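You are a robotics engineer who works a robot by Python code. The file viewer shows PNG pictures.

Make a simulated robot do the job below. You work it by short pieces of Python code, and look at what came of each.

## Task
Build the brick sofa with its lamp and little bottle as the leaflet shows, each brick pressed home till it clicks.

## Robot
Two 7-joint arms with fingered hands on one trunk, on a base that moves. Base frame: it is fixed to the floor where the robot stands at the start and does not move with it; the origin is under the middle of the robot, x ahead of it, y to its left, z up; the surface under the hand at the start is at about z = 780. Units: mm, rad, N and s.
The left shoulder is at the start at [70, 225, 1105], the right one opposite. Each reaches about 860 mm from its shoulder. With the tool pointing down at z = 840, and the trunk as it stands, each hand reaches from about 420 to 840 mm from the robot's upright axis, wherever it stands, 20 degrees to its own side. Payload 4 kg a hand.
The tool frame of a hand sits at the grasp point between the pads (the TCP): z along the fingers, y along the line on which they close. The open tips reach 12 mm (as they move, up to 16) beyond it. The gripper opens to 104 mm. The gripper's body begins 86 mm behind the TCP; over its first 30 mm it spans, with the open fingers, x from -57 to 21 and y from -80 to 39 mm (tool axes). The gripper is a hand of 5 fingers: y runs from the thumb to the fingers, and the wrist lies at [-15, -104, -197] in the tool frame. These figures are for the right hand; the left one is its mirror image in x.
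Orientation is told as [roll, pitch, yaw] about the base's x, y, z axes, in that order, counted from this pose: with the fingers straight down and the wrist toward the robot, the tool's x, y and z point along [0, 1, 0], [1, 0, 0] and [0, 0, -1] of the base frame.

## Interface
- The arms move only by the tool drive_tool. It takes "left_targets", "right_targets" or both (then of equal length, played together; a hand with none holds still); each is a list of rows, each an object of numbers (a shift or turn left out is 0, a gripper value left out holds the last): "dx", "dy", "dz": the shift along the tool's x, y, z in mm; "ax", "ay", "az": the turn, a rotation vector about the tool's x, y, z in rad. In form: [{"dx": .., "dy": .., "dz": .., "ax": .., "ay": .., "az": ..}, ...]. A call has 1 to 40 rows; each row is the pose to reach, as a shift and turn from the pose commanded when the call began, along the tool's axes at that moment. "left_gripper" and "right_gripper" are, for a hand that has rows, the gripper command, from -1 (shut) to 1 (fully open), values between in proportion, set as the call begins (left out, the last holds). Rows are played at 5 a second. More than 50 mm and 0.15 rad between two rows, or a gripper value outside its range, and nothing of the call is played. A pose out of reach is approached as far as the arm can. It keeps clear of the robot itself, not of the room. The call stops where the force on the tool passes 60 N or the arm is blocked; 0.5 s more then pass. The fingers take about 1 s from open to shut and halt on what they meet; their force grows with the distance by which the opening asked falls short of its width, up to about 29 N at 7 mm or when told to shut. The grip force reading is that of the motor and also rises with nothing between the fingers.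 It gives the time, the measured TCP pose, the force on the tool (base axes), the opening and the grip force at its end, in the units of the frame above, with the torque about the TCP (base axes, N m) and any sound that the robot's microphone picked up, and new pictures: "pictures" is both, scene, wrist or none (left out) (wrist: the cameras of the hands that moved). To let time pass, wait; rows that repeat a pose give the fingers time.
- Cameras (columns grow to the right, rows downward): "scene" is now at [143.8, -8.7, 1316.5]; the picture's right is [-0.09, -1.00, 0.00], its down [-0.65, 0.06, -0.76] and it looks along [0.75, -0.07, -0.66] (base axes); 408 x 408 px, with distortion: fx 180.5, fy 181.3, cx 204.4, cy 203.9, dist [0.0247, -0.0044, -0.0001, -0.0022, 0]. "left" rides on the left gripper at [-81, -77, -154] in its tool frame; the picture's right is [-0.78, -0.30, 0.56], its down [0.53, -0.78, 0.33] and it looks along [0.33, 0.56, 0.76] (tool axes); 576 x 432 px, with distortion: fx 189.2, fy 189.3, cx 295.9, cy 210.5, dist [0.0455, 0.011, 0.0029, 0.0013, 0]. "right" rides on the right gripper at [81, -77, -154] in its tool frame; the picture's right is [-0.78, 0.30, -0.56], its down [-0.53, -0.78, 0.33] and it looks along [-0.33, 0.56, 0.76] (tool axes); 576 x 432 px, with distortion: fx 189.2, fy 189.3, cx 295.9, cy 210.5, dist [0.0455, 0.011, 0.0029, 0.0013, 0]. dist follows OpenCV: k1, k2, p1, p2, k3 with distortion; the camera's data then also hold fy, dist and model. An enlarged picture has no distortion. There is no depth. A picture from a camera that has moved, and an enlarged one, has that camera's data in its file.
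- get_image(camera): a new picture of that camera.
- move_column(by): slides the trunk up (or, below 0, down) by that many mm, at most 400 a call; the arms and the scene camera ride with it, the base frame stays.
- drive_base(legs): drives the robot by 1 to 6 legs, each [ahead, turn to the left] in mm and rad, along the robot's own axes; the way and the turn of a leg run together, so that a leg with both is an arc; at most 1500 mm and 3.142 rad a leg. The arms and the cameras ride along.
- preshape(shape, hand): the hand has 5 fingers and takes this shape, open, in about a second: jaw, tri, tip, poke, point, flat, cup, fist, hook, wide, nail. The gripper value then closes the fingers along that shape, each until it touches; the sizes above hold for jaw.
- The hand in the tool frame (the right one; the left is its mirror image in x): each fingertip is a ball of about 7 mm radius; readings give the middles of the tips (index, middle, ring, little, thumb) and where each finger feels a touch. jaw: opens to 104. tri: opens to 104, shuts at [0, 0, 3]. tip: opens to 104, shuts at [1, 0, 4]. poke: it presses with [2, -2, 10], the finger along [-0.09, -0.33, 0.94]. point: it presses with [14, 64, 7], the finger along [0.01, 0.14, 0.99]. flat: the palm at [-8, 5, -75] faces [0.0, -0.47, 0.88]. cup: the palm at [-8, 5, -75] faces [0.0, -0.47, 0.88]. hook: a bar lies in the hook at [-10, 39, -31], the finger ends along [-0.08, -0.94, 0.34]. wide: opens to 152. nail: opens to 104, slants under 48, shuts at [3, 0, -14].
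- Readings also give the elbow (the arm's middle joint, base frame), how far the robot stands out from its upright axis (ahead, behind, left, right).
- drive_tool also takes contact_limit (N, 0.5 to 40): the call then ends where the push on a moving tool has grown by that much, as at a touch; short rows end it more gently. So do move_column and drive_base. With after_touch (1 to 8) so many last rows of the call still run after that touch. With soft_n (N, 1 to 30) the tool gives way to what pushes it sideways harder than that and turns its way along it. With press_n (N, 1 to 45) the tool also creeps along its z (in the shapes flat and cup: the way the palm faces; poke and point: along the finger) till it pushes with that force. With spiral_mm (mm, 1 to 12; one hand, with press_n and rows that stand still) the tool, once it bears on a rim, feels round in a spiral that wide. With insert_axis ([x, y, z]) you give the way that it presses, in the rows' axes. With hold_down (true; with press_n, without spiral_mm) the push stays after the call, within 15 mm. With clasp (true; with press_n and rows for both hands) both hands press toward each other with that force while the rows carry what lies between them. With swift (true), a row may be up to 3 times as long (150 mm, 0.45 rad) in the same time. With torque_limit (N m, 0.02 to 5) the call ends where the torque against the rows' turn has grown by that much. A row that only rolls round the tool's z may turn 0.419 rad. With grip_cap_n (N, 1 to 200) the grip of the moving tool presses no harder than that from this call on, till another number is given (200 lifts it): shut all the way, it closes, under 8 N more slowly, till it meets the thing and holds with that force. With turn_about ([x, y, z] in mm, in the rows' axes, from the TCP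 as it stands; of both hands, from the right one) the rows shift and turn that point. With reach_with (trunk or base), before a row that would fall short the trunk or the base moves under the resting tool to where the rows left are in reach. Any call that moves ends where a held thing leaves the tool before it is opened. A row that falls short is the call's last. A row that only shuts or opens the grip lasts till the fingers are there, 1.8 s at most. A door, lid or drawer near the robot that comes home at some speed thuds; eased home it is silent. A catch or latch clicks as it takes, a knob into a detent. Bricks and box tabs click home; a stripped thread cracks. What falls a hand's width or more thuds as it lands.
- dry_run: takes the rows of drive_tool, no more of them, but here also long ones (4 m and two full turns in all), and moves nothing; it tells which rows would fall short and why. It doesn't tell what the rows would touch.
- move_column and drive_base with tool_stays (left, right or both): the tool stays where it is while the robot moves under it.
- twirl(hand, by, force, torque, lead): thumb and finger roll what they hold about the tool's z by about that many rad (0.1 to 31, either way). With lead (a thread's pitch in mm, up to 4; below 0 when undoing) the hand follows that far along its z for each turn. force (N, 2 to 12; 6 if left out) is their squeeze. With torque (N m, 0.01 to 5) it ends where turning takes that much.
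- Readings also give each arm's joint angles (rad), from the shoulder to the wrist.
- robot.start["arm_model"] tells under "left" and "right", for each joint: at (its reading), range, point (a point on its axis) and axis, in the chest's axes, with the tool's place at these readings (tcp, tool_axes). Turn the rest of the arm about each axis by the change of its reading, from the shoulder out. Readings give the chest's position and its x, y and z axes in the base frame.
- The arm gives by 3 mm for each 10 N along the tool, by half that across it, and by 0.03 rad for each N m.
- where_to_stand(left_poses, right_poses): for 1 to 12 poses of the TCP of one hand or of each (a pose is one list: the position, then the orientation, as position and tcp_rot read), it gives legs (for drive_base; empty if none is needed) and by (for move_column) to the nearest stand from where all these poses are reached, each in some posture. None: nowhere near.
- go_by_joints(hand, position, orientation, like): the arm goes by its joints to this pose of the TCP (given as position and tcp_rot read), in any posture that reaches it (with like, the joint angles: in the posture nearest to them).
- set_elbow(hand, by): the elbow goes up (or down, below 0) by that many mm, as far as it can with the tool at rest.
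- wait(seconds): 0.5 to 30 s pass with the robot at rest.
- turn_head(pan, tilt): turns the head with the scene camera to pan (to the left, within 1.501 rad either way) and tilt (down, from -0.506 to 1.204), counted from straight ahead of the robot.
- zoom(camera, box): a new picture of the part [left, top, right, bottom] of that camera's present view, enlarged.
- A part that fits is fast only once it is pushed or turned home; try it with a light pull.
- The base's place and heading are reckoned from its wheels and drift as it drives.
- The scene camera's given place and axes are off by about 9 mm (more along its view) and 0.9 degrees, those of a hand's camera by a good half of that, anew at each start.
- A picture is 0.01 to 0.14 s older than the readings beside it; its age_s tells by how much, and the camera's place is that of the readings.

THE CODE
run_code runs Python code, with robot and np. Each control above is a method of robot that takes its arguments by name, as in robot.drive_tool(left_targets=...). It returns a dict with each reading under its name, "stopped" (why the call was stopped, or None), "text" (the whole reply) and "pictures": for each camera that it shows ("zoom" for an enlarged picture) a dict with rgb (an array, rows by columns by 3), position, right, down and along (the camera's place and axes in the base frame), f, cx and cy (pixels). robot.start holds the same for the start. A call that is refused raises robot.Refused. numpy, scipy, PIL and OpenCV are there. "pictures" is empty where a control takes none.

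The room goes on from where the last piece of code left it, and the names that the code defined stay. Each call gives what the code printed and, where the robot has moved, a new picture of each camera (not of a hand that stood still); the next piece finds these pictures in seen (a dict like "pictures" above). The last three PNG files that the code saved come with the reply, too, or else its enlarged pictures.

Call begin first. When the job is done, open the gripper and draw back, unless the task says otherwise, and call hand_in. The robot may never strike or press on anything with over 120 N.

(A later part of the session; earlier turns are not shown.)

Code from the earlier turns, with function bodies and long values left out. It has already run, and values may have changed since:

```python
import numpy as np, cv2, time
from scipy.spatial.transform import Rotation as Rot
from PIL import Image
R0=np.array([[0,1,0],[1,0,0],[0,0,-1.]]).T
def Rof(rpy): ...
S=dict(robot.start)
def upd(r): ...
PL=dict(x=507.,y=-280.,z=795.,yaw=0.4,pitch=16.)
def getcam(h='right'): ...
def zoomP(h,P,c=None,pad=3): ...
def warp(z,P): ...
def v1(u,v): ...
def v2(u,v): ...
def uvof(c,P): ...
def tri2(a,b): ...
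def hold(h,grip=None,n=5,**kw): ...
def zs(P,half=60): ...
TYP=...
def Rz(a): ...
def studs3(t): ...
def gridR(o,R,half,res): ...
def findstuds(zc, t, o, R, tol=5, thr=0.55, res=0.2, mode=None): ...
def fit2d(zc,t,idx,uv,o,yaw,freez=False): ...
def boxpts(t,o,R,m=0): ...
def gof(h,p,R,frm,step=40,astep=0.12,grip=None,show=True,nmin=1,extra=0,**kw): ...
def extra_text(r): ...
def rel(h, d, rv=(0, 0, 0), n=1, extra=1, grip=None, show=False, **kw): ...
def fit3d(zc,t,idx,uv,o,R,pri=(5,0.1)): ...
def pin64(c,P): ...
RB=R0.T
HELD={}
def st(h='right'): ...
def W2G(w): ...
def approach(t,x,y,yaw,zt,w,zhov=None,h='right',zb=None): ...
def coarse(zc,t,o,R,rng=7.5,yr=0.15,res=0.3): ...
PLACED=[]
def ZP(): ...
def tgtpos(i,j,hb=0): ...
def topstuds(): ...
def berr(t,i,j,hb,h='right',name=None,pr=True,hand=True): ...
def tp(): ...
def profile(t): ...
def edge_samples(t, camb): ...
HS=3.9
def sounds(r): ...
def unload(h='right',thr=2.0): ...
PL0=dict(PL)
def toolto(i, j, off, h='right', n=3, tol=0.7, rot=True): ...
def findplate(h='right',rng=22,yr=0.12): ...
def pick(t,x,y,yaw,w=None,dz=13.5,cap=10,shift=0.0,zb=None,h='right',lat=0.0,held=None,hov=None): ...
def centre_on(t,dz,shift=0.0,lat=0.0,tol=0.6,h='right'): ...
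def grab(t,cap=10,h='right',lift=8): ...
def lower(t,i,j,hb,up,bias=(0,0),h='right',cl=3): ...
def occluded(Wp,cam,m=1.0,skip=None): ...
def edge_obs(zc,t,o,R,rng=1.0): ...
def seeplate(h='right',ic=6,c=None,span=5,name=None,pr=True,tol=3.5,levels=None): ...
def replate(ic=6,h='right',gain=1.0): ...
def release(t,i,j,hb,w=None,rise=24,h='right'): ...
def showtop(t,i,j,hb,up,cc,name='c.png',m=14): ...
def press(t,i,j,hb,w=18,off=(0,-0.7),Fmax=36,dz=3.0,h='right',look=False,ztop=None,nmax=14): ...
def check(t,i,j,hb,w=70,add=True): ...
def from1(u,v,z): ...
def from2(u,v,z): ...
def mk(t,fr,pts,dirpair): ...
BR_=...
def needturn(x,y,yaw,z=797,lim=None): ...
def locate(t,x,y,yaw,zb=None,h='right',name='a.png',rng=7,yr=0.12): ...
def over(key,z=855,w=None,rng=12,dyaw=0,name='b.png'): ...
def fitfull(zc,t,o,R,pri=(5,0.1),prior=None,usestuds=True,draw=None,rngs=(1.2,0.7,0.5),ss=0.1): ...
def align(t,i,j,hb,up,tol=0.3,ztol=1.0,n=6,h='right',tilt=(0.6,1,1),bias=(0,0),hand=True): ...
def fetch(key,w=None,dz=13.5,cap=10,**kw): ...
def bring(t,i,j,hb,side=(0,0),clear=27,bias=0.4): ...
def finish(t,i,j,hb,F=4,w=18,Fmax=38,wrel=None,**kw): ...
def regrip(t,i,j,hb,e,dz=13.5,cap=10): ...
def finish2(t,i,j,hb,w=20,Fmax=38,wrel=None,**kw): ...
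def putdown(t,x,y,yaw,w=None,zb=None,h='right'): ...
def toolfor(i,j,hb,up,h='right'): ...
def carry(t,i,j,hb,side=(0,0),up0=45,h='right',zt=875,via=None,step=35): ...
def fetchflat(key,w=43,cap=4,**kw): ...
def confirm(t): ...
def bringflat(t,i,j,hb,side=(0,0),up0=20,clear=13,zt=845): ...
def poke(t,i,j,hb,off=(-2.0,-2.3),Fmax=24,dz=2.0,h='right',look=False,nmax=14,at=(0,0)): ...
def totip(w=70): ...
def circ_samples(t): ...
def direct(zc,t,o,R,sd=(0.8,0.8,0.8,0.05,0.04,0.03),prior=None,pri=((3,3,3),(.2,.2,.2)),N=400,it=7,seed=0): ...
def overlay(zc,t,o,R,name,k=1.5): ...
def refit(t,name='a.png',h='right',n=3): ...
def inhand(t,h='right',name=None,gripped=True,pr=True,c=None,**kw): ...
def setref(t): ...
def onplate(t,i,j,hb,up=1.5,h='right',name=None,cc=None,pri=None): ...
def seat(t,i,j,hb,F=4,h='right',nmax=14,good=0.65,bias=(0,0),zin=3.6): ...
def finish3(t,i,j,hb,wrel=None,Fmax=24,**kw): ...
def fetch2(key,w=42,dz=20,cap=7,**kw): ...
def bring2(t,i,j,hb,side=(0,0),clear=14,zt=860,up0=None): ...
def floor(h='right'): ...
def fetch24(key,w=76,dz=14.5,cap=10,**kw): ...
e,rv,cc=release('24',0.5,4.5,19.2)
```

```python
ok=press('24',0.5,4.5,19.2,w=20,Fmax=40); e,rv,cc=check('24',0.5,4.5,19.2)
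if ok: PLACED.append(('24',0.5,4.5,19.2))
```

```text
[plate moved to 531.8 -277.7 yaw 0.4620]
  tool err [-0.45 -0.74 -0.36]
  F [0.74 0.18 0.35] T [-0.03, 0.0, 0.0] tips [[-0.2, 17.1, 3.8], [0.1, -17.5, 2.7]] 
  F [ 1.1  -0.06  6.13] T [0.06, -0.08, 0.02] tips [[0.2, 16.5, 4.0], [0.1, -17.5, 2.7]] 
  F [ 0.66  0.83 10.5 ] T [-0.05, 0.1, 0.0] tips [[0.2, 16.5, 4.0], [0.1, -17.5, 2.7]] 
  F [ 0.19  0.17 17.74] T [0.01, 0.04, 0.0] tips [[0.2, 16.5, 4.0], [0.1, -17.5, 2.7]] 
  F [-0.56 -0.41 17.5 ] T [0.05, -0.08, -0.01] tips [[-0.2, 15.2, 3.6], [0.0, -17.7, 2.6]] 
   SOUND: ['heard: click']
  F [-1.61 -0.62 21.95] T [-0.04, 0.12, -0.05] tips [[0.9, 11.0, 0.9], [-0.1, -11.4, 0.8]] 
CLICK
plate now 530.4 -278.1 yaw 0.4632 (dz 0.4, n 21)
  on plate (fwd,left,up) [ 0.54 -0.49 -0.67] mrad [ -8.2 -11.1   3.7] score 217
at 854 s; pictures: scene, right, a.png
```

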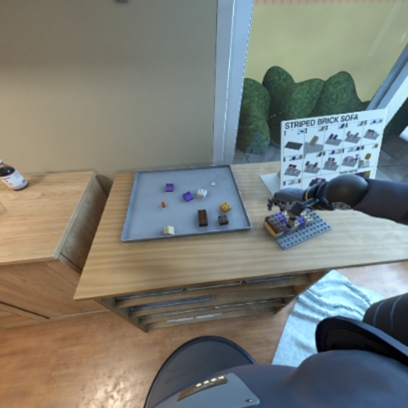

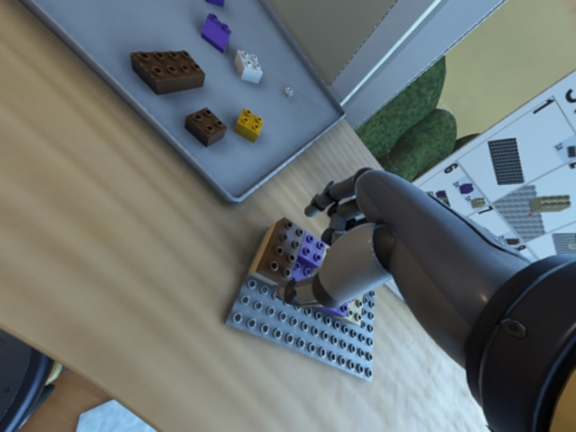

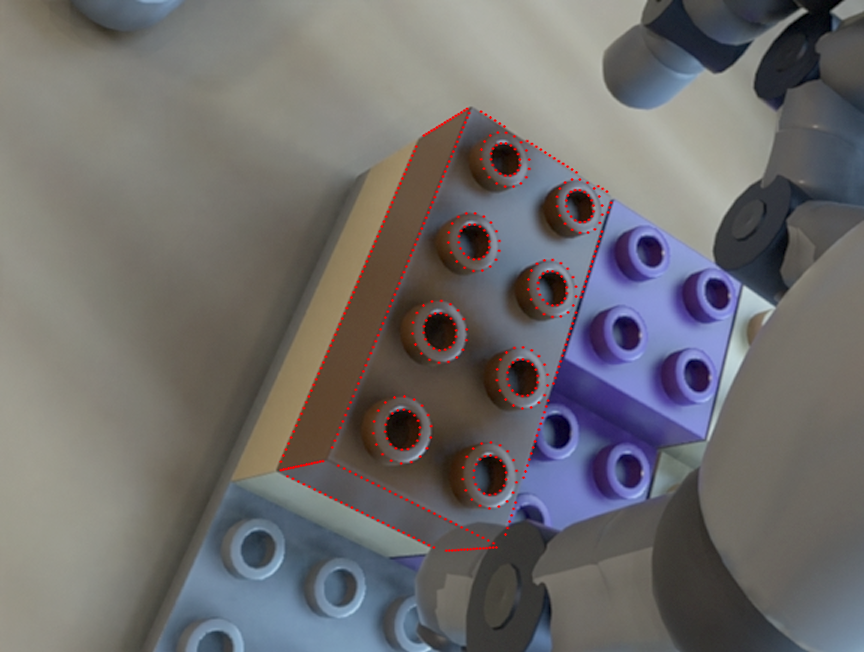

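```python
def seat(t,i,j,hb,F=3,h='right',nmax=12,good=0.65,bias=(0,0),zin=3.7):
    e,rv,cc=berr(t,i,j,hb,pr=False); Fm=np.array(S.get(h+'_mean force') or [0,0,0.]); stuck=0; ncor=0
    for k in range(nmax):
        Rp=Rz(PL['yaw']); many=len(TYP[t]['st'])>1; ray_=Rp.T@(cc['position']-tgtpos(i,j,hb)-[0,0,TYP[t]['H']]); ray_/=ray_[2]
        touching=Fm[2]>1.0
        err=(e-ray_*(e[2]-np.clip(e[2],2.9,3.9)))[:2]-bias if touching else e[:2]-bias
        bad=np.abs(err).max()>good or (many and abs(rv[2])*TYP[t]['L']/2>0.45) or (Fm[2]>1.5 and e[2]>zin and np.abs(err).max()>0.3); w=np.zeros(3)
        if stuck>=2 or ncor>=3: bad=False
        if Fm[2]>F and not bad: break
        if bad:
            d=Rp@np.r_[-err*0.9,0]; d[2]=(Fm[2]*0.3+0.1) if Fm[2]>1.2 else (-0.5 if e[2]>4.6 else 0); ncor+=touching
            if abs(rv[2])>0.006 and many: w[2]=-rv[2]; d-=np.cross(w,cc['tool'][1]@HELD['o'])
        else:
            d=Rp@np.r_[-err*0.5*(Fm[2]<1 and stuck<2),0]+np.where(abs(Fm)>1,np.clip(Fm*0.2,-.5,.5),0); d[2]=-1.2
        e0=e; r=rel(h,d,w,n=1,extra=2); s=sounds(r); Fm=np.array(S.get(h+'_mean force') or S[h+'_contact_force']); print('  F',Fm,S['stopped'] or '',end='')
        e,rv,cc=berr(t,i,j,hb,pr=False)
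        if bad and e[2]<5 and np.linalg.norm((e-e0)[:2])<0.2: stuck+=1
        if s: break
    Image.fromarray(cc['rgb']).save('b.png'); return e,rv,cc
def press(t,i,j,hb,w=20,off=(0,-0.7),Fmax=40,dz=3.0,h='right',look=False,nmax=14):
    T=TYP[t]; zt=hb+T['H']+3+HS+14
    cc=seeplate(h,int(round(i)),pr=False); zn=cc['tool'][0][2]-ZP()
    if zn<zt+3: rel(h,[0,0,zt+4-zn],n=2)
    hold(h,W2G(w),2,grip_cap_n=10)
    toolto(i,j,[off[0],off[1],zt+2],n=4,tol=0.6)
    r=rel(h,[0,0,-14],n=7,extra=0,contact_limit=3); click=bool(sounds(r)); Fm=np.zeros(3)
    for k in range(nmax):
        if click: break
        d=np.where(abs(Fm)>1.0,np.clip(Fm*0.12,-.5,.5),0); d[2]=-dz
        r=rel(h,d,n=1,extra=2); click=bool(sounds(r)); Fm=np.array(S.get(h+'_mean force') or S[h+'_contact_force'])
        print('  F',Fm,'T',S[h+'_torque'],'tips',np.array(S[h+'_fingertips'])[[0,4]].tolist(),S['stopped'] or '')
        if Fm[2]>Fmax: break
    r=rel(h,[0,0,max(0,Fm[2])*0.33+20],n=1,extra=2); click|=bool(sounds(r))
    print('CLICK' if click else 'no click'); return click
fetch24('brnA',w=74,dz=14,shift=1.2)
bring2('24',8.5,4.5,19.2,(0,-1),clear=26,zt=875)
e,rv,cc=seat('24',8.5,4.5,19.2,F=3)
```

```text
located [543.67  56.75 784.2 ] yaw 0.158 n 8 minsc 0.92 rms 0.05
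  shift from the map [ 0.3  -1.43] -0.005 q [1.511, 0.777, -1.747, 2.066, 0.773, -1.424, 1.665]
located [543.68  56.75 784.2 ] yaw 0.157 n 8 minsc 0.88 rms 0.12
located [543.    56.34 784.2 ] yaw 0.159 n 8 minsc 0.98 rms 0.05
located [543.08  57.95 784.2 ] yaw 0.158 n 8 minsc 0.94 rms 0.10
located [543.83  57.87 784.2 ] yaw 0.159 n 8 minsc 0.96 rms 0.07
right t 862.7 pos [544.1, 57.7, 798.6] rot [0.003, -0.003, 0.155] F [-0.8, -0.1, -0.2] T [0.01, 0.0, 0.01] w 76.8 g 0.1 stop None
in hand [ -1.38  -0.09 -14.85] mrad [2.9 1.7 8.7] score 268 zbot 783.1
in hand [ -0.04   0.71 -13.93] mrad [15.7  2.7 13.4] score 271 zbot 783.2
in hand [ -1.37  -0.24 -14.91] mrad [20.8  4.1 13.7] score 265 zbot 782.7
in hand [ -1.44  -0.29 -13.71] mrad [20.6  3.7 11.9] score 266 zbot 783.2
t 866.7 z 797.6 F [0.1, 0.3, -0.8] T [0.03, 0.01, -0.03] w 58.4 g 10.1 tips [[-0.6, 34.2, 4.9], [-8.4, -3.1, -55.0], [-0.9, -38.4, 2.3]] 
t 867.7 z 803.8 F [0.7, -0.1, 0.1] T [-0.01, 0.03, 0.0] w 58.4 g 9.8 tips [[-0.6, 34.2, 4.9], [-9.5, -3.0, -58.5], [-1.0, -38.9, 2.5]] 
in hand [ -1.07  -0.63 -13.29] mrad [ 16.8 -10.1  16.2] score 259 zbot 790.6
in hand [ -1.02  -0.71 -13.35] mrad [ 13.7 -11.   17.4] score 261 zbot 790.4
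plate now 530.9 -277.6 yaw 0.4629 (dz 0.1, n 51)
t 874.9 z 856.5 F [0.9, -1.0, -0.5] T [0.01, -0.02, 0.0] w 58.3 g 10.3 tips [[-0.6, 34.2, 4.9], [-9.5, -3.0, -58.5], [-1.0, -38.9, 2.5]] 
refit [ -0.92  -0.89 -13.6 ] mrad [11.8 -8.1 18.4] score 287.0
refit [ -1.09  -0.85 -13.3 ] mrad [-3.4 -8.9 11.2] score 289.4
[1.681, 1.862, -1.887, 1.984, 1.353, -0.757, 0.148] [215.6, -500.5, 1112.1]
  brick-target (fwd,left,up) [-1.49 -3.09 37.11] mrad [-1.8 -2.   2.1] | tool [ 570.84 -304.7   856.04]
  brick-target (fwd,left,up) [-0.81 -2.06 26.17] mrad [-1.5 -3.8  2.1] | tool [ 570.96 -303.49  845.1 ]
  brick-target (fwd,left,up) [-0.88 -2.21 26.29] mrad [-21.   -3.9  -4.3] | tool [ 570.97 -303.49  845.1 ]
t 877.2 z 825.9 F [0.7, 0.3, 0.4] T [0.0, 0.02, 0.02] w 58.3 g 9.5 tips [[-0.6, 34.2, 4.9], [-9.5, -3.0, -58.5], [-1.0, -38.9, 2.5]] 
  brick-target (fwd,left,up) [-0.25 -2.11  6.82] mrad [-17.4  -5.3  -4.6] | tool [ 571.58 -303.23  825.55]
  brick-target (fwd,left,up) [-0.23 -0.34  5.1 ] mrad [-8.3 -3.  -4. ] | tool [ 570.87 -301.74  823.81]
t 877.9 z 823.7 F [-0.2, 0.4, -0.3] T [0.0, 0.01, -0.01] w 58.3 g 9.6 tips [[-0.6, 34.2, 4.9], [-9.5, -3.0, -58.5], [-1.0, -38.9, 2.5]] 
  brick-target (fwd,left,up) [-0.21 -0.39  5.09] mrad [-10.   -3.2  -3.9] | tool [ 570.87 -301.74  823.82]
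  F [ 0.09 -0.12 -0.39]   brick-target (fwd,left,up) [-0.61 -0.73  4.06] mrad [-9.9  2.8 -5.8] | tool [ 570.73 -302.14  822.88]
  F [ 0.1  -0.52 -0.42]   brick-target (fwd,left,up) [-0.71 -0.2   4.97] mrad [-19.5  -6.5  -1.9] | tool [ 570.23 -301.83  823.66]
  F [ 0.15 -0.1   0.08]   brick-target (fwd,left,up) [ 0.42 -0.25  4.63] mrad [-20.2  -1.2  -4.4] | tool [ 571.45 -301.36  823.32]
  F [ 0.09 -0.25  0.48]   brick-target (fwd,left,up) [ 0.4  -0.25  3.41] mrad [-6.2  3.6 -5.3] | tool [ 571.55 -301.36  822.2 ]
  F [ 0.53 -0.05  1.29]   brick-target (fwd,left,up) [ 0.43 -0.37  3.11] mrad [-16.2  -3.6   2.7] | tool [ 571.36 -301.36  821.68]
  F [-1.18 -0.46  3.02]   brick-target (fwd,left,up) [ 0.66 -0.65  2.63] mrad [-9.6 -5.3  4.5] | tool [ 571.85 -301.44  821.26]
at 883 s; pictures: scene, right, a.png, b.png
```

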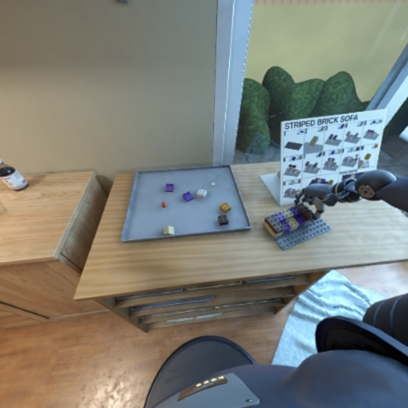

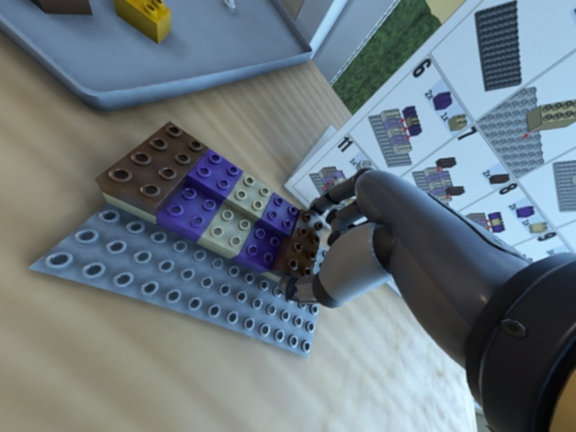

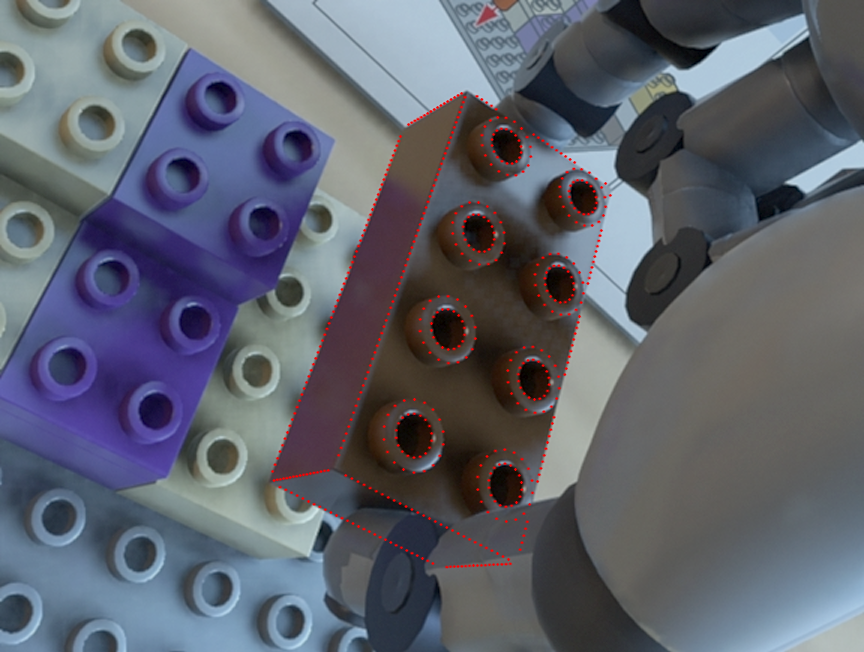

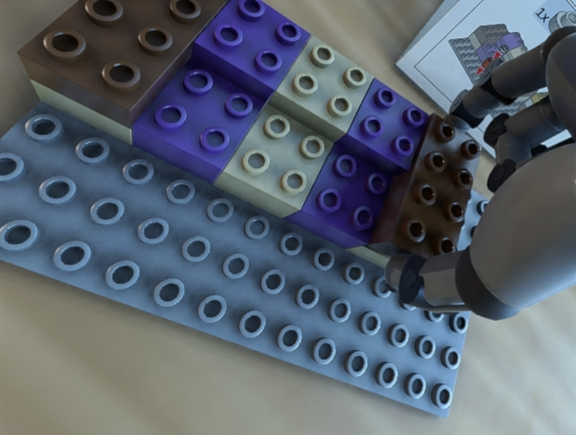

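```python
finish2('24',8.5,4.5,19.2,wrel=72)
```

```text
t 884.6 z 820.1 F [-0.7, -0.4, -0.6] T [0.03, 0.0, 0.02] w 71.9 g 0.1 tips [[-0.3, 42.9, 4.4], [-9.3, -3.5, -48.2], [0.3, -43.8, 3.1]] 
  on plate (fwd,left,up) [ 0.04 -0.06  3.2 ] mrad [-0.6  9.8 -0.6] score 238
  tool err [0.18 0.21 0.19]
  F [0.24 0.4  6.48] T [-0.04, 0.06, -0.04] tips [[0.5, 16.2, 3.3], [0.0, -16.2, 3.0]] 
  F [-1.18  0.16 10.75] T [-0.05, 0.05, 0.01] tips [[0.5, 16.2, 3.3], [0.0, -16.2, 3.0]] 
  F [-1.75 -1.01 15.94] T [-0.08, 0.18, 0.02] tips [[0.0, 16.1, 3.3], [-0.1, -18.1, 3.4]] 
  F [-2.17 -1.04 19.34] T [-0.02, 0.13, 0.01] tips [[-0.8, 16.4, 3.8], [-0.1, -18.1, 3.4]] 
   SOUND: ['heard: click']
  F [-2.31 -1.39 19.63] T [-0.05, 0.13, 0.06] tips [[-0.8, 16.4, 3.8], [0.2, -16.8, 3.3]] 
CLICK
plate now 531.4 -277.0 yaw 0.4479 (dz 0.3, n 52)
  on plate (fwd,left,up) [0.03 0.16 0.  ] mrad [ 2.3 -1.  -0. ] score 200
at 898 s; pictures: scene, right, a.png
```

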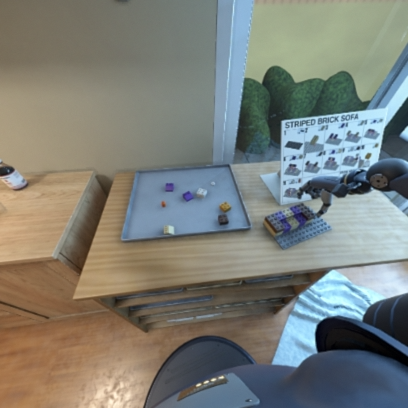

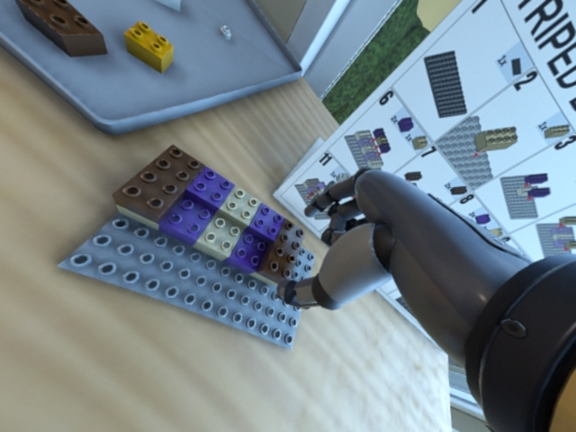

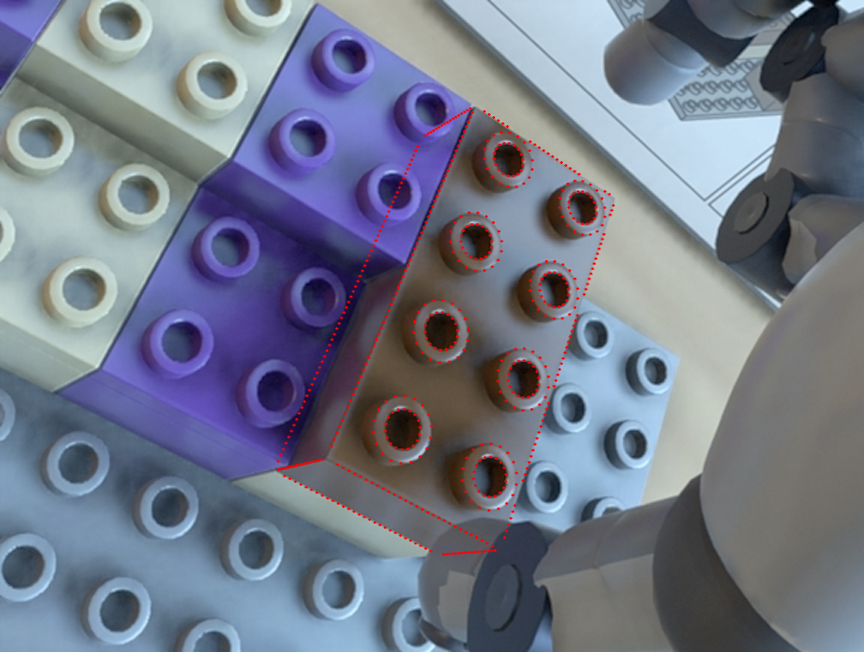

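```python
hold('right',W2G(44),2)
toolto(6.5,5.5,[0,0,19.2+38],tol=0.9); rel('right',[0,0,-15.5],n=4,contact_limit=3); st()
hold('right',-1,4,grip_cap_n=5); st()
r=rel('right',[-24,3,0],rv=(0,0,-0.04),n=8,extra=1,contact_limit=6); st(); sounds(r)
hold('right',W2G(44),2); rel('right',[0,0,40],n=3)
PL['x']-=22; PL['y']+=2; PL['yaw']-=0.03; findplate(); replate(6); print(PL0)
```

```text
tool err [ 0.28 -0.45  0.42]
t 902.9 z 827.4 F [-0.3, 0.9, -0.3] T [-0.01, 0.02, 0.02] w 44.0 g 0.0 tips [[-0.6, 28.9, 4.6], [-9.4, -3.3, -47.7], [-0.3, -29.8, 2.6]] 
t 904.8 z 827.7 F [-0.2, 0.0, 1.1] T [0.02, 0.0, -0.01] w 26.8 g 4.8 tips [[-0.2, 20.4, 3.8], [-8.5, -2.8, -53.6], [0.4, -21.7, 3.0]] 
t 906.8 z 828.7 F [0.2, 0.2, -0.7] T [0.0, -0.02, -0.01] w 26.6 g 4.7 tips [[0.0, 19.4, 4.1], [-8.6, -2.1, -56.8], [1.1, -22.8, 2.5]] 
plate now 505.2 -274.2 yaw 0.4022 (dz -0.2, n 65)
{'x': np.float64(508.5614636365263), 'y': np.float64(-275.37396057619833), 'z': np.float64(790.2107825960618), 'yaw': np.float64(0.399584722679595), 'pitch': 16.0}
at 910 s; pictures: scene, right, 2645_zoom.png, 2652_zoom.png, 2654_zoom.png
```

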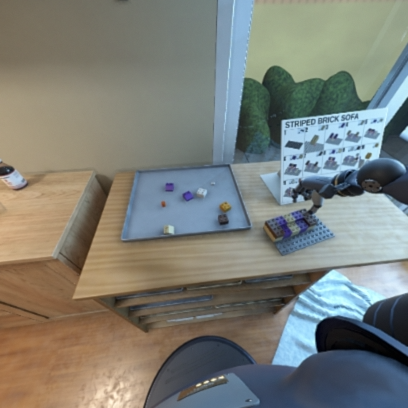

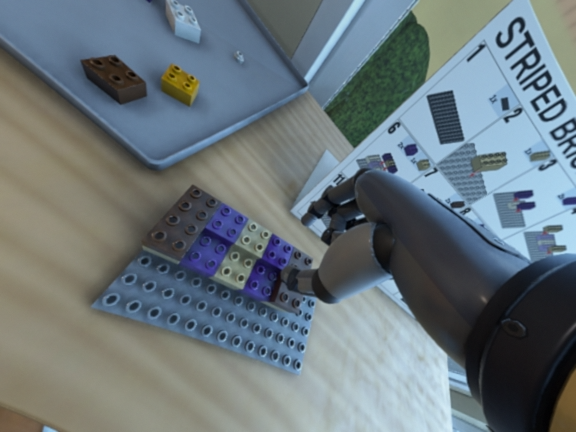

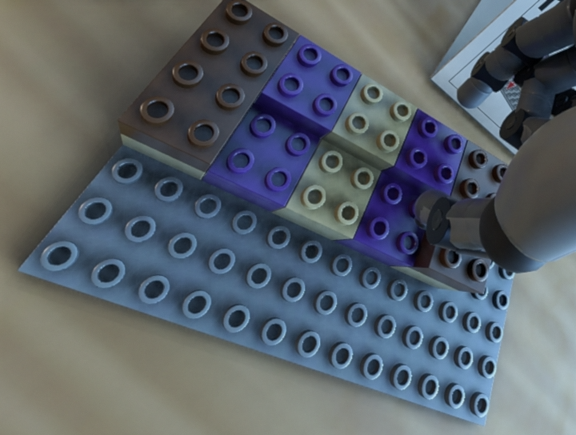

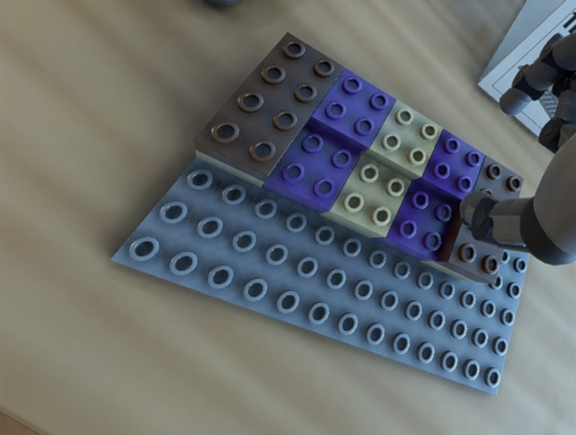

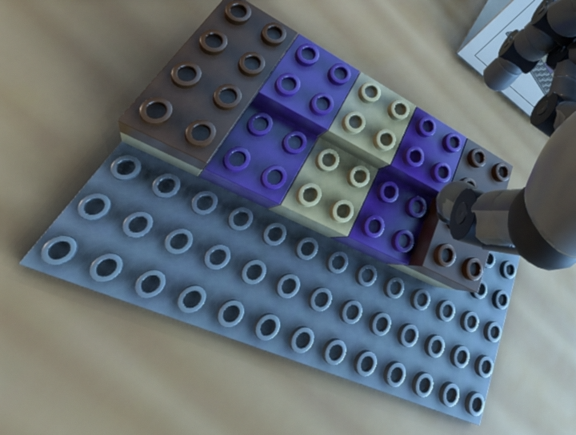

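```python
def tonail(w=43):
    if S['right_shape']!='nail': upd(robot.preshape(shape='nail',hand='right'))
    hold('right',W2G(w),3)
def level(): 
    yw=Rot.from_matrix(R0@HELD['R']).as_rotvec()[2]; HELD['R']=R0.T@Rz(yw)
def fetchslope(key,lat=-11.6,cap=4,w=43):
    t='sl'; over(key,w=w,z=850); tonail(w); _,x,y,yw=BR_[key]
    o,yw,zc=locate(t,x,y,yw,name=None); l=np.array([-np.sin(yw),np.cos(yw),0])
    gof('right',o+l*lat+[0,0,22],Rof([0,0,yw]),zc['tool'],step=12,extra=2)
    HELD.clear(); HELD.update(o=np.array([-lat,0,22.]),R=RB); inhand(t,gripped=False); level(); centre_on(t,21,lat=lat,tol=0.8)
    rel('right',[0,0,-23],n=6,extra=1,contact_limit=2); st(); HELD['o']=HELD['o']-[0,0,23]; level(); inhand(t,gripped=False); level(); centre_on(t,-3,lat=lat,tol=0.7)
    for k in range(7):
        rel('right',[0,0,-1.0],extra=2); Fz=S['right_mean force'][2]; HELD['o']=HELD['o']-[0,0,0.8]
        if Fz>0.9: break
    if Fz>4: rel('right',[0,0,(Fz-2)*0.25],extra=2)
    st(); level(); inhand(t,gripped=False,name='b.png')
    assert HELD['o'][2]<-4.8
    hold('right',-1,4,grip_cap_n=cap); st()
    rel('right',[0,0,5],n=2,extra=2); st(); inhand(t,name='a.png'); z0=HELD['o'].copy()
    hold('right',None,6); inhand(t,name='a.png')
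    assert S['right_grip_force']>cap*0.6 and HELD['o'][2]<-3 and np.linalg.norm(HELD['o']-z0)<1.0
fetchslope('S1'); confirm('sl')
```

```text
located [697.55 207.3  784.2 ] yaw 0.021 n 2 minsc 1.20 rms 0.00
  shift from the map [1.33 0.4 ] -0.001 q [1.457, 0.208, -1.634, 1.025, 0.883, -1.251, 1.365]
located [697.5  207.33 784.2 ] yaw 0.022 n 2 minsc 1.18 rms 0.00
right t 918.5 pos [698.0, 192.2, 805.7] rot [0.001, 0.0, 0.027] F [-0.3, -0.1, -0.8] T [0.0, -0.01, 0.01] w 42.9 g 0.0 stop None
in hand [ -0.52  14.14 -22.62] mrad [ 4.  18.3 -3.2] score 161 zbot 783.2
in hand [ -0.41  12.85 -21.46] mrad [ 5.1 18.1 -3. ] score 160 zbot 783.7
in hand [  0.87  11.31 -21.51] mrad [ 6.8 28.5 -1.8] score 161 zbot 783.0
t 921.7 z 780.9 F [0.3, 0.1, 0.1] T [-0.02, 0.01, 0.01] w 42.9 g 0.0 tips [[0.6, 28.0, -14.5], [-9.4, -4.5, -47.2], [1.1, -29.0, -14.7]] 
in hand [ 1.04 11.79  2.5 ] mrad [ 2.2 18.  -5.3] score 158 zbot 784.1
t 924.7 z 777.3 F [-0.4, -0.5, 1.8] T [0.01, -0.03, -0.02] w 43.8 g 0.0 tips [[0.8, 29.6, -13.6], [-9.4, -4.5, -47.2], [1.1, -29.0, -14.7]] 
in hand [ 1.07 11.83  6.09] mrad [ 1.8 16.  -5.4] score 152 zbot 783.0
t 926.6 z 777.5 F [-0.4, 0.2, 2.0] T [0.02, 0.03, -0.01] w 26.3 g 4.2 tips [[2.2, 17.2, -14.1], [-9.6, -3.2, -51.8], [0.3, -25.0, -15.2]] 
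t 927.6 z 782.4 F [1.1, -0.3, -0.2] T [-0.02, -0.02, -0.02] w 26.9 g 4.3 tips [[2.2, 17.2, -14.1], [-8.8, -4.2, -55.2], [2.3, -25.4, -14.9]] 
in hand [-4.03 12.19  5.58] mrad [-3.9 30.   6. ] score 144 zbot 788.2
in hand [-4.   12.15  5.56] mrad [-5.6 29.1  5.4] score 143 zbot 788.1
in hand [-4.02 12.19  5.6 ] mrad [-4.7 28.3  5.2] score 150 zbot 796.2
at 930 s; pictures: scene, right, b.png, a.png
```

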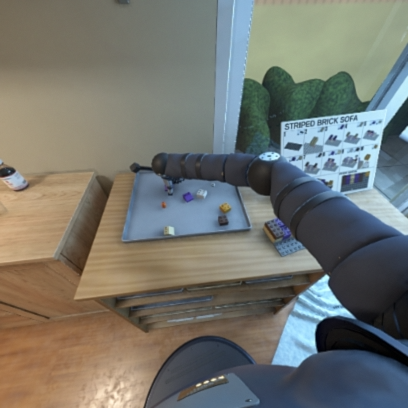

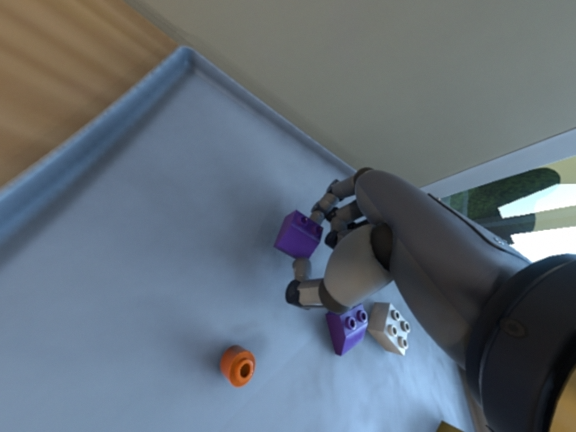

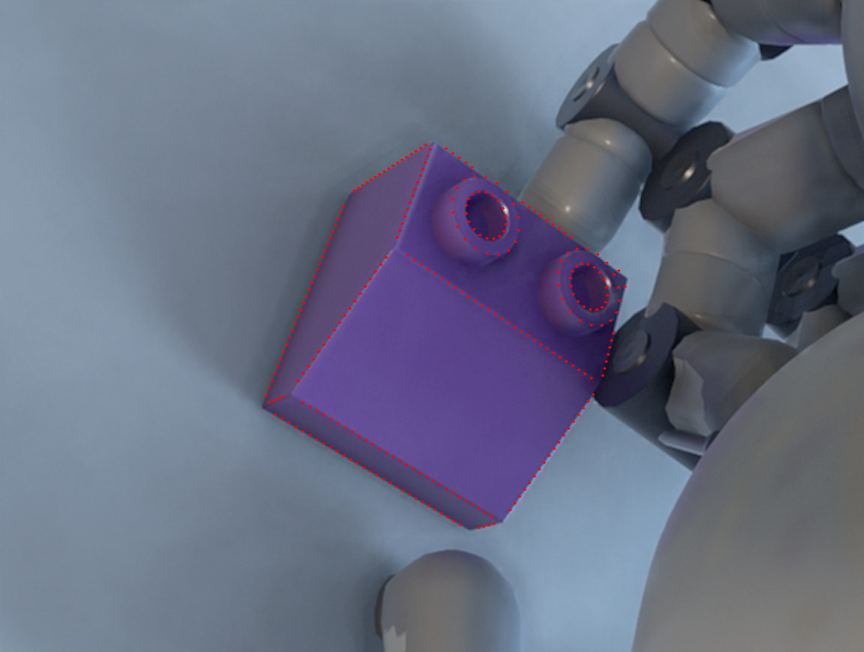

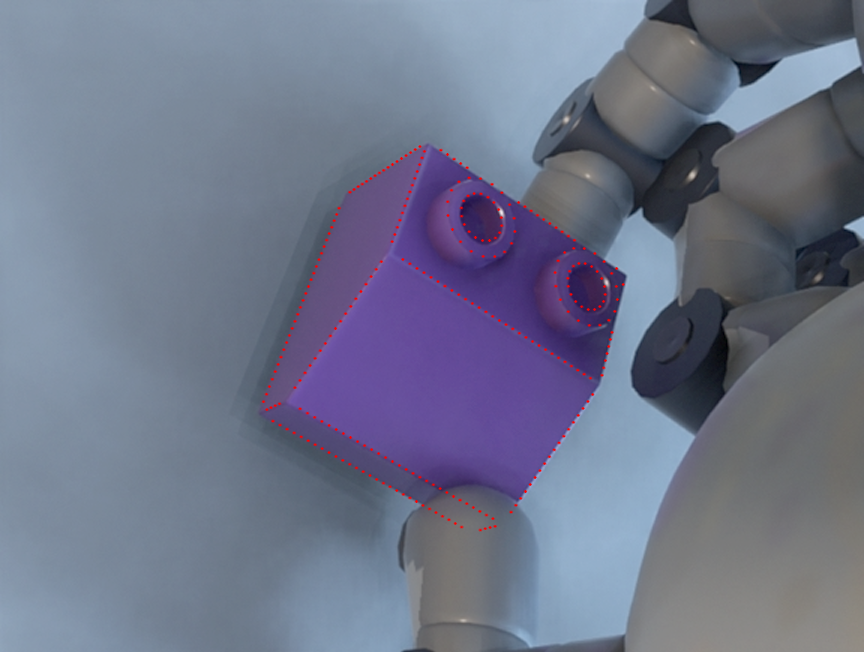

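```python
c=getcam('right'); p,Rt=c['tool']; o=p+Rt@HELD['o']; R=Rt@HELD['R']; zc=zoomP('right',boxpts('sl',o,R,6),c)
for SLX in (0.0,0.3):
  for LIP in (4.8,5.3,5.8,6.4):
    o2,R2,sc=direct(zc,'sl',o,R,N=500,it=8); print(SLX,LIP,R0@Rt.T@(o2-p),(Rot.from_matrix(R0@Rt.T@R2).as_rotvec()*1000).round(1),'%.1f'%sc,len(edge_samples('sl',R.T@(zc['position']-o))[0]))
```

```text
0.0 4.8 [-3.99 12.06  5.59] [-5.7 28.7  9.2] 141.9 215
0.0 5.3 [-3.94 12.04  5.49] [-5.3 28.1  8.1] 147.1 215
0.0 5.8 [-4.02 12.12  5.57] [-4.8 28.2  6.1] 149.4 215
0.0 6.4 [-4.01 12.17  5.58] [-4.7 26.2  5.6] 149.6 215
0.3 4.8 [-4.08 12.15  5.81] [-6.8 15.9 14.7] 140.2 213
0.3 5.3 [-3.84 12.05  5.55] [-6.8 13.  11.6] 145.5 213
0.3 5.8 [-3.91 12.12  5.59] [-6.  12.6  9.8] 149.7 215
0.3 6.4 [-3.93 12.18  5.61] [-5.7 11.7  8.4] 150.2 213
at 930 s; pictures: 2696_zoom.png
```

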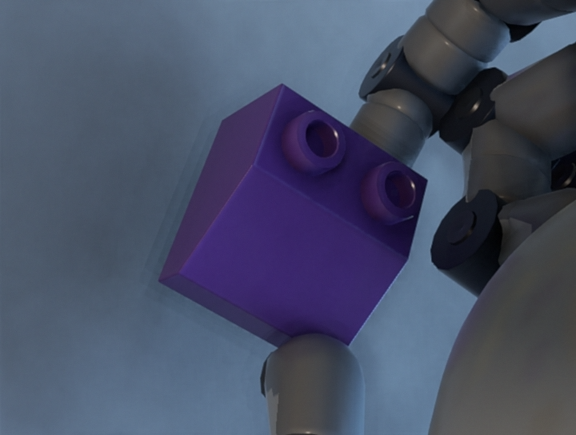

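```python
SLX=0.3; LIP=6.1; inhand('sl')
bringflat('sl',2.5,5.5,38.4,(0,0),up0=20,clear=12,zt=845)
e,rv,cc=seat('sl',2.5,5.5,38.4,F=1.5)
```

```text
in hand [-3.94 12.16  5.59] mrad [-5.1 15.9  8.3] score 151 zbot 796.1
plate now 506.2 -273.0 yaw 0.4002 (dz -0.3, n 38)
t 938.1 z 838.7 F [-0.2, 0.9, -0.1] T [0.02, 0.01, 0.01] w 28.0 g 3.7 tips [[2.2, 17.2, -14.1], [-8.8, -4.2, -55.2], [0.6, -25.4, -14.7]] 
refit [-4.46 12.02  5.76] mrad [-1.1 13.8 41.4] score 161.9
refit [-4.46 12.01  5.75] mrad [-1.2 13.8 41.3] score 161.9
  brick-target (fwd,left,up) [-2.01 -3.31 19.98] mrad [ 5.6 -2.6 30.8] | tool [ 529.51 -219.03  838.92]
  brick-target (fwd,left,up) [ 0.04  1.23 11.32] mrad [ 6.2 -2.7  6.9] | tool [ 529.41 -214.25  830.25]
  brick-target (fwd,left,up) [-0.2   0.26 11.15] mrad [-0.5 -0.4 -1.1] | tool [ 529.49 -215.34  830.15]
  brick-target (fwd,left,up) [ 0.37  0.96 10.76] mrad [  0.1 -28.3 -42.6] | tool [ 529.49 -215.34  830.15]
t 940.3 z 826.6 F [-0.5, -0.8, 0.4] T [0.01, 0.0, 0.02] w 26.5 g 4.3 tips [[2.2, 17.2, -14.1], [-8.8, -4.2, -55.2], [1.7, -26.3, -13.5]] 
  brick-target (fwd,left,up) [ 0.59 -1.59  6.71] mrad [  1.2 -29.2 -47.1] | tool [ 530.68 -217.77  826.17]
  brick-target (fwd,left,up) [0.63 0.61 5.93] mrad [-1.5 -2.4  0.6] | tool [ 530.26 -215.34  825.27]
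  brick-target (fwd,left,up) [-0.05 -1.45  5.95] mrad [-10.4  36.7  44.1] | tool [ 530.4  -216.32  825.08]
  brick-target (fwd,left,up) [-0.17  0.28  6.25] mrad [  2.4 -24.4 -39.6] | tool [ 529.14 -215.81  825.7 ]
t 942.9 z 825.8 F [-0.1, 0.0, -0.4] T [0.01, 0.01, 0.0] w 25.9 g 3.7 tips [[3.1, 17.2, -13.2], [-8.8, -4.2, -55.2], [2.3, -25.3, -14.1]] 
  brick-target (fwd,left,up) [-0.17  0.31  6.22] mrad [  3.9 -22.7 -39.7] | tool [ 529.14 -215.81  825.7 ]
  F [-0.12  0.04  0.1 ]   brick-target (fwd,left,up) [ 0.04 -0.17  5.43] mrad [  3.6 -24.5  -7. ] | tool [ 529.88 -215.97  824.97]
  F [ 0.02  0.16 -0.37]   brick-target (fwd,left,up) [-0.18 -0.54  4.18] mrad [  3.3 -24.1   3.5] | tool [ 529.9  -216.2   823.68]
  F [0.12 0.27 0.1 ]   brick-target (fwd,left,up) [ 0.16 -0.07  3.21] mrad [ 25.9 -19.8   5.1] | tool [ 530.05 -215.6   822.49]
  F [-0.05 -0.36  1.3 ]   brick-target (fwd,left,up) [ 0.27 -0.18  2.73] mrad [ 42.3 -12.2   6. ] | tool [ 530.03 -215.59  821.76]
  F [ 0.46 -0.5   2.18]   brick-target (fwd,left,up) [ 0.46 -0.33  2.39] mrad [62.1 -7.   7.4] | tool [ 530.03 -215.6   821.13]
at 947 s; pictures: scene, right, a.png, b.png
```

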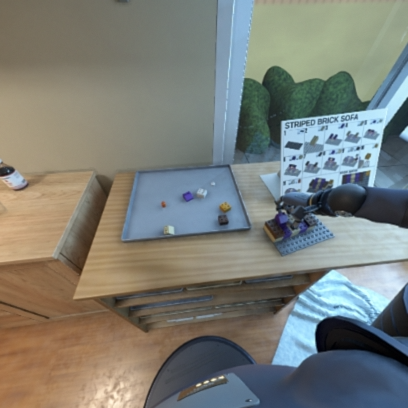

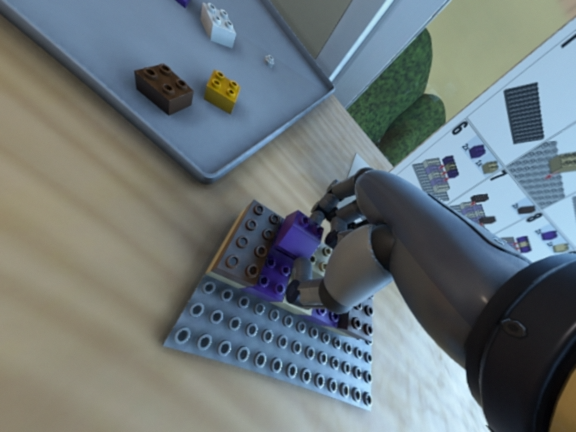

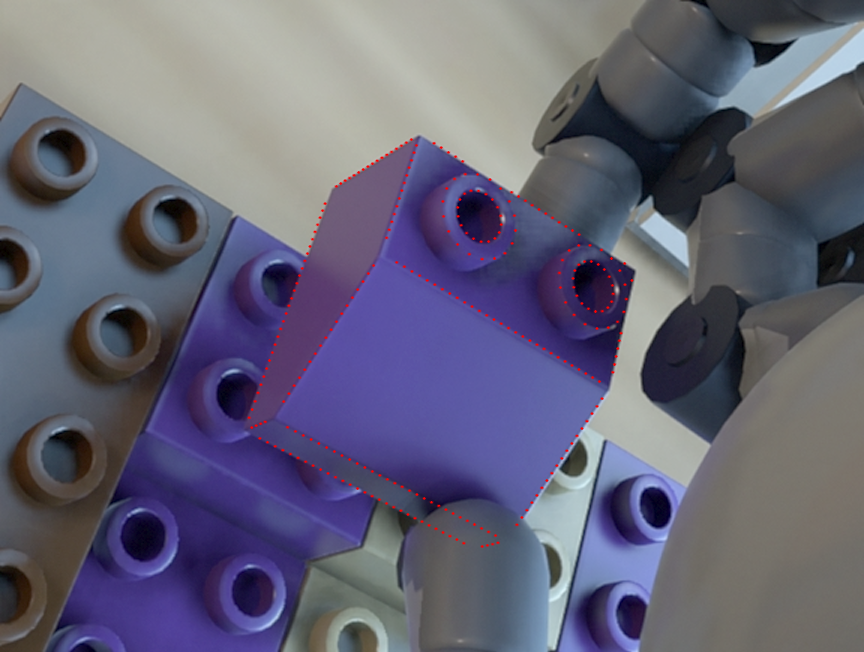

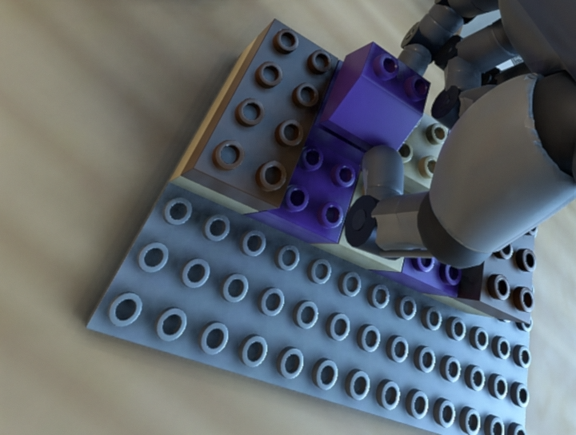

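```python
import inspect
hold('right',None,3); st()
e,rv,cc=berr('sl',2.5,5.5,38.4)
rel('right',[0,0,0.5],extra=2); st()
e,rv,cc=release('sl',2.5,5.5,38.4,w=41)
```

```text
t 947.4 z 821.7 F [0.4, -0.6, 2.4] T [0.0, 0.07, 0.03] w 26.4 g 3.7 tips [[3.1, 17.2, -13.2], [-8.8, -4.2, -55.2], [0.5, -25.9, -14.7]] 
in hand [-3.69 12.09  6.02] mrad [58.  16.4 12.8] score 164 zbot 828.3
plate: n 34 med 0.032 tool corr [ 0.66  0.91 -1.24] [-2.99  1.49 -1.81]
  brick-target (fwd,left,up) [ 0.5  -0.34  2.3 ] mrad [68.7 -6.1  7.9] | tool [ 530.01 -215.6   820.94]
t 948.1 z 821.2 F [0.8, -0.5, 2.8] T [0.02, 0.0, 0.02] w 26.4 g 3.7 tips [[3.1, 17.2, -13.2], [-8.8, -4.2, -55.2], [0.5, -25.9, -14.7]] 
t 949.7 z 820.5 F [0.1, -1.5, 0.3] T [-0.02, -0.01, 0.02] w 41.4 g 0.1 tips [[0.9, 27.5, -13.1], [-9.1, -3.8, -46.4], [1.4, -28.6, -14.4]] 
  on plate (fwd,left,up) [ 0.41 -0.26  2.28] mrad [ 62.1 -10.8   6.6] score 180
at 951 s; pictures: scene, right, a.png
```

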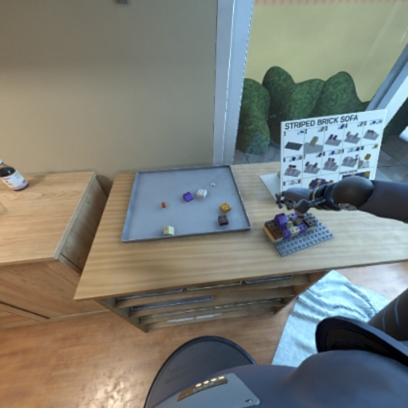

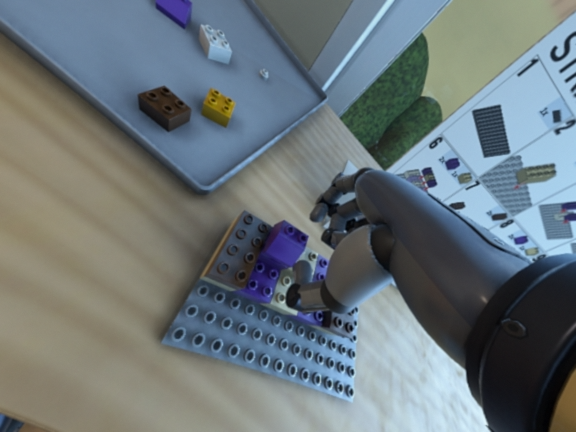

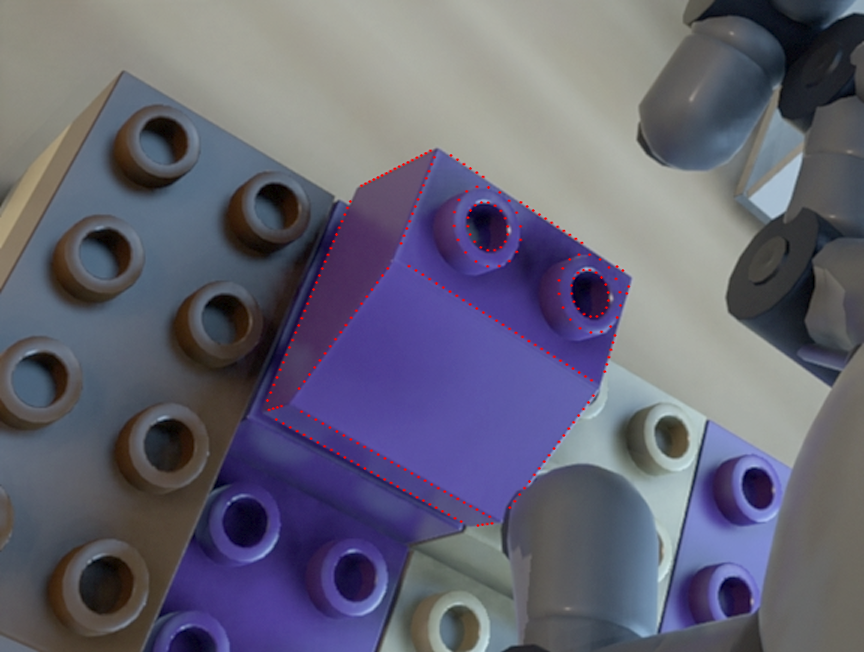

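```python
ok=poke('sl',2.5,5.5,38.4,off=(-1.0,-1.3),Fmax=26); totip(); e,rv,cc=check('sl',2.5,5.5,38.4); print(ok, PL)
```

```text
tool err [-0.06 -0.53 -0.18]
  F [ 0.13 -0.11  2.4 ] T [-0.02, 0.01, 0.0] tip [2.0, 0.7, 3.1] 
  F [ 1.04 -0.2   5.89] T [0.0, 0.02, 0.0] tip [2.0, 0.7, 3.1] 
  F [0.86 1.27 6.01] T [0.04, -0.02, -0.03] tip [2.6, -0.8, 3.5] 
  F [2.09 1.22 8.52] T [0.02, 0.0, 0.01] tip [1.8, -0.7, 2.1] 
  F [0.64 1.13 9.55] T [0.11, 0.0, -0.03] tip [2.8, -2.1, 2.4] 
   SOUND: ['heard: click']
  F [-0.45 -1.36 14.25] T [0.07, 0.0, 0.01] tip [2.8, -2.1, 2.4] 
CLICK
plate now 505.5 -274.3 yaw 0.3983 (dz 0.5, n 40)
  on plate (fwd,left,up) [ 0.73 -0.71 -1.28] mrad [-11.5 -18.7  10.6] score 142
True {'x': np.float64(505.53178982743253), 'y': np.float64(-274.27200371494996), 'z': np.float64(790.2107825960618), 'yaw': np.float64(0.39829147778999197), 'pitch': 16.0}
at 967 s; pictures: scene, right, a.png
```

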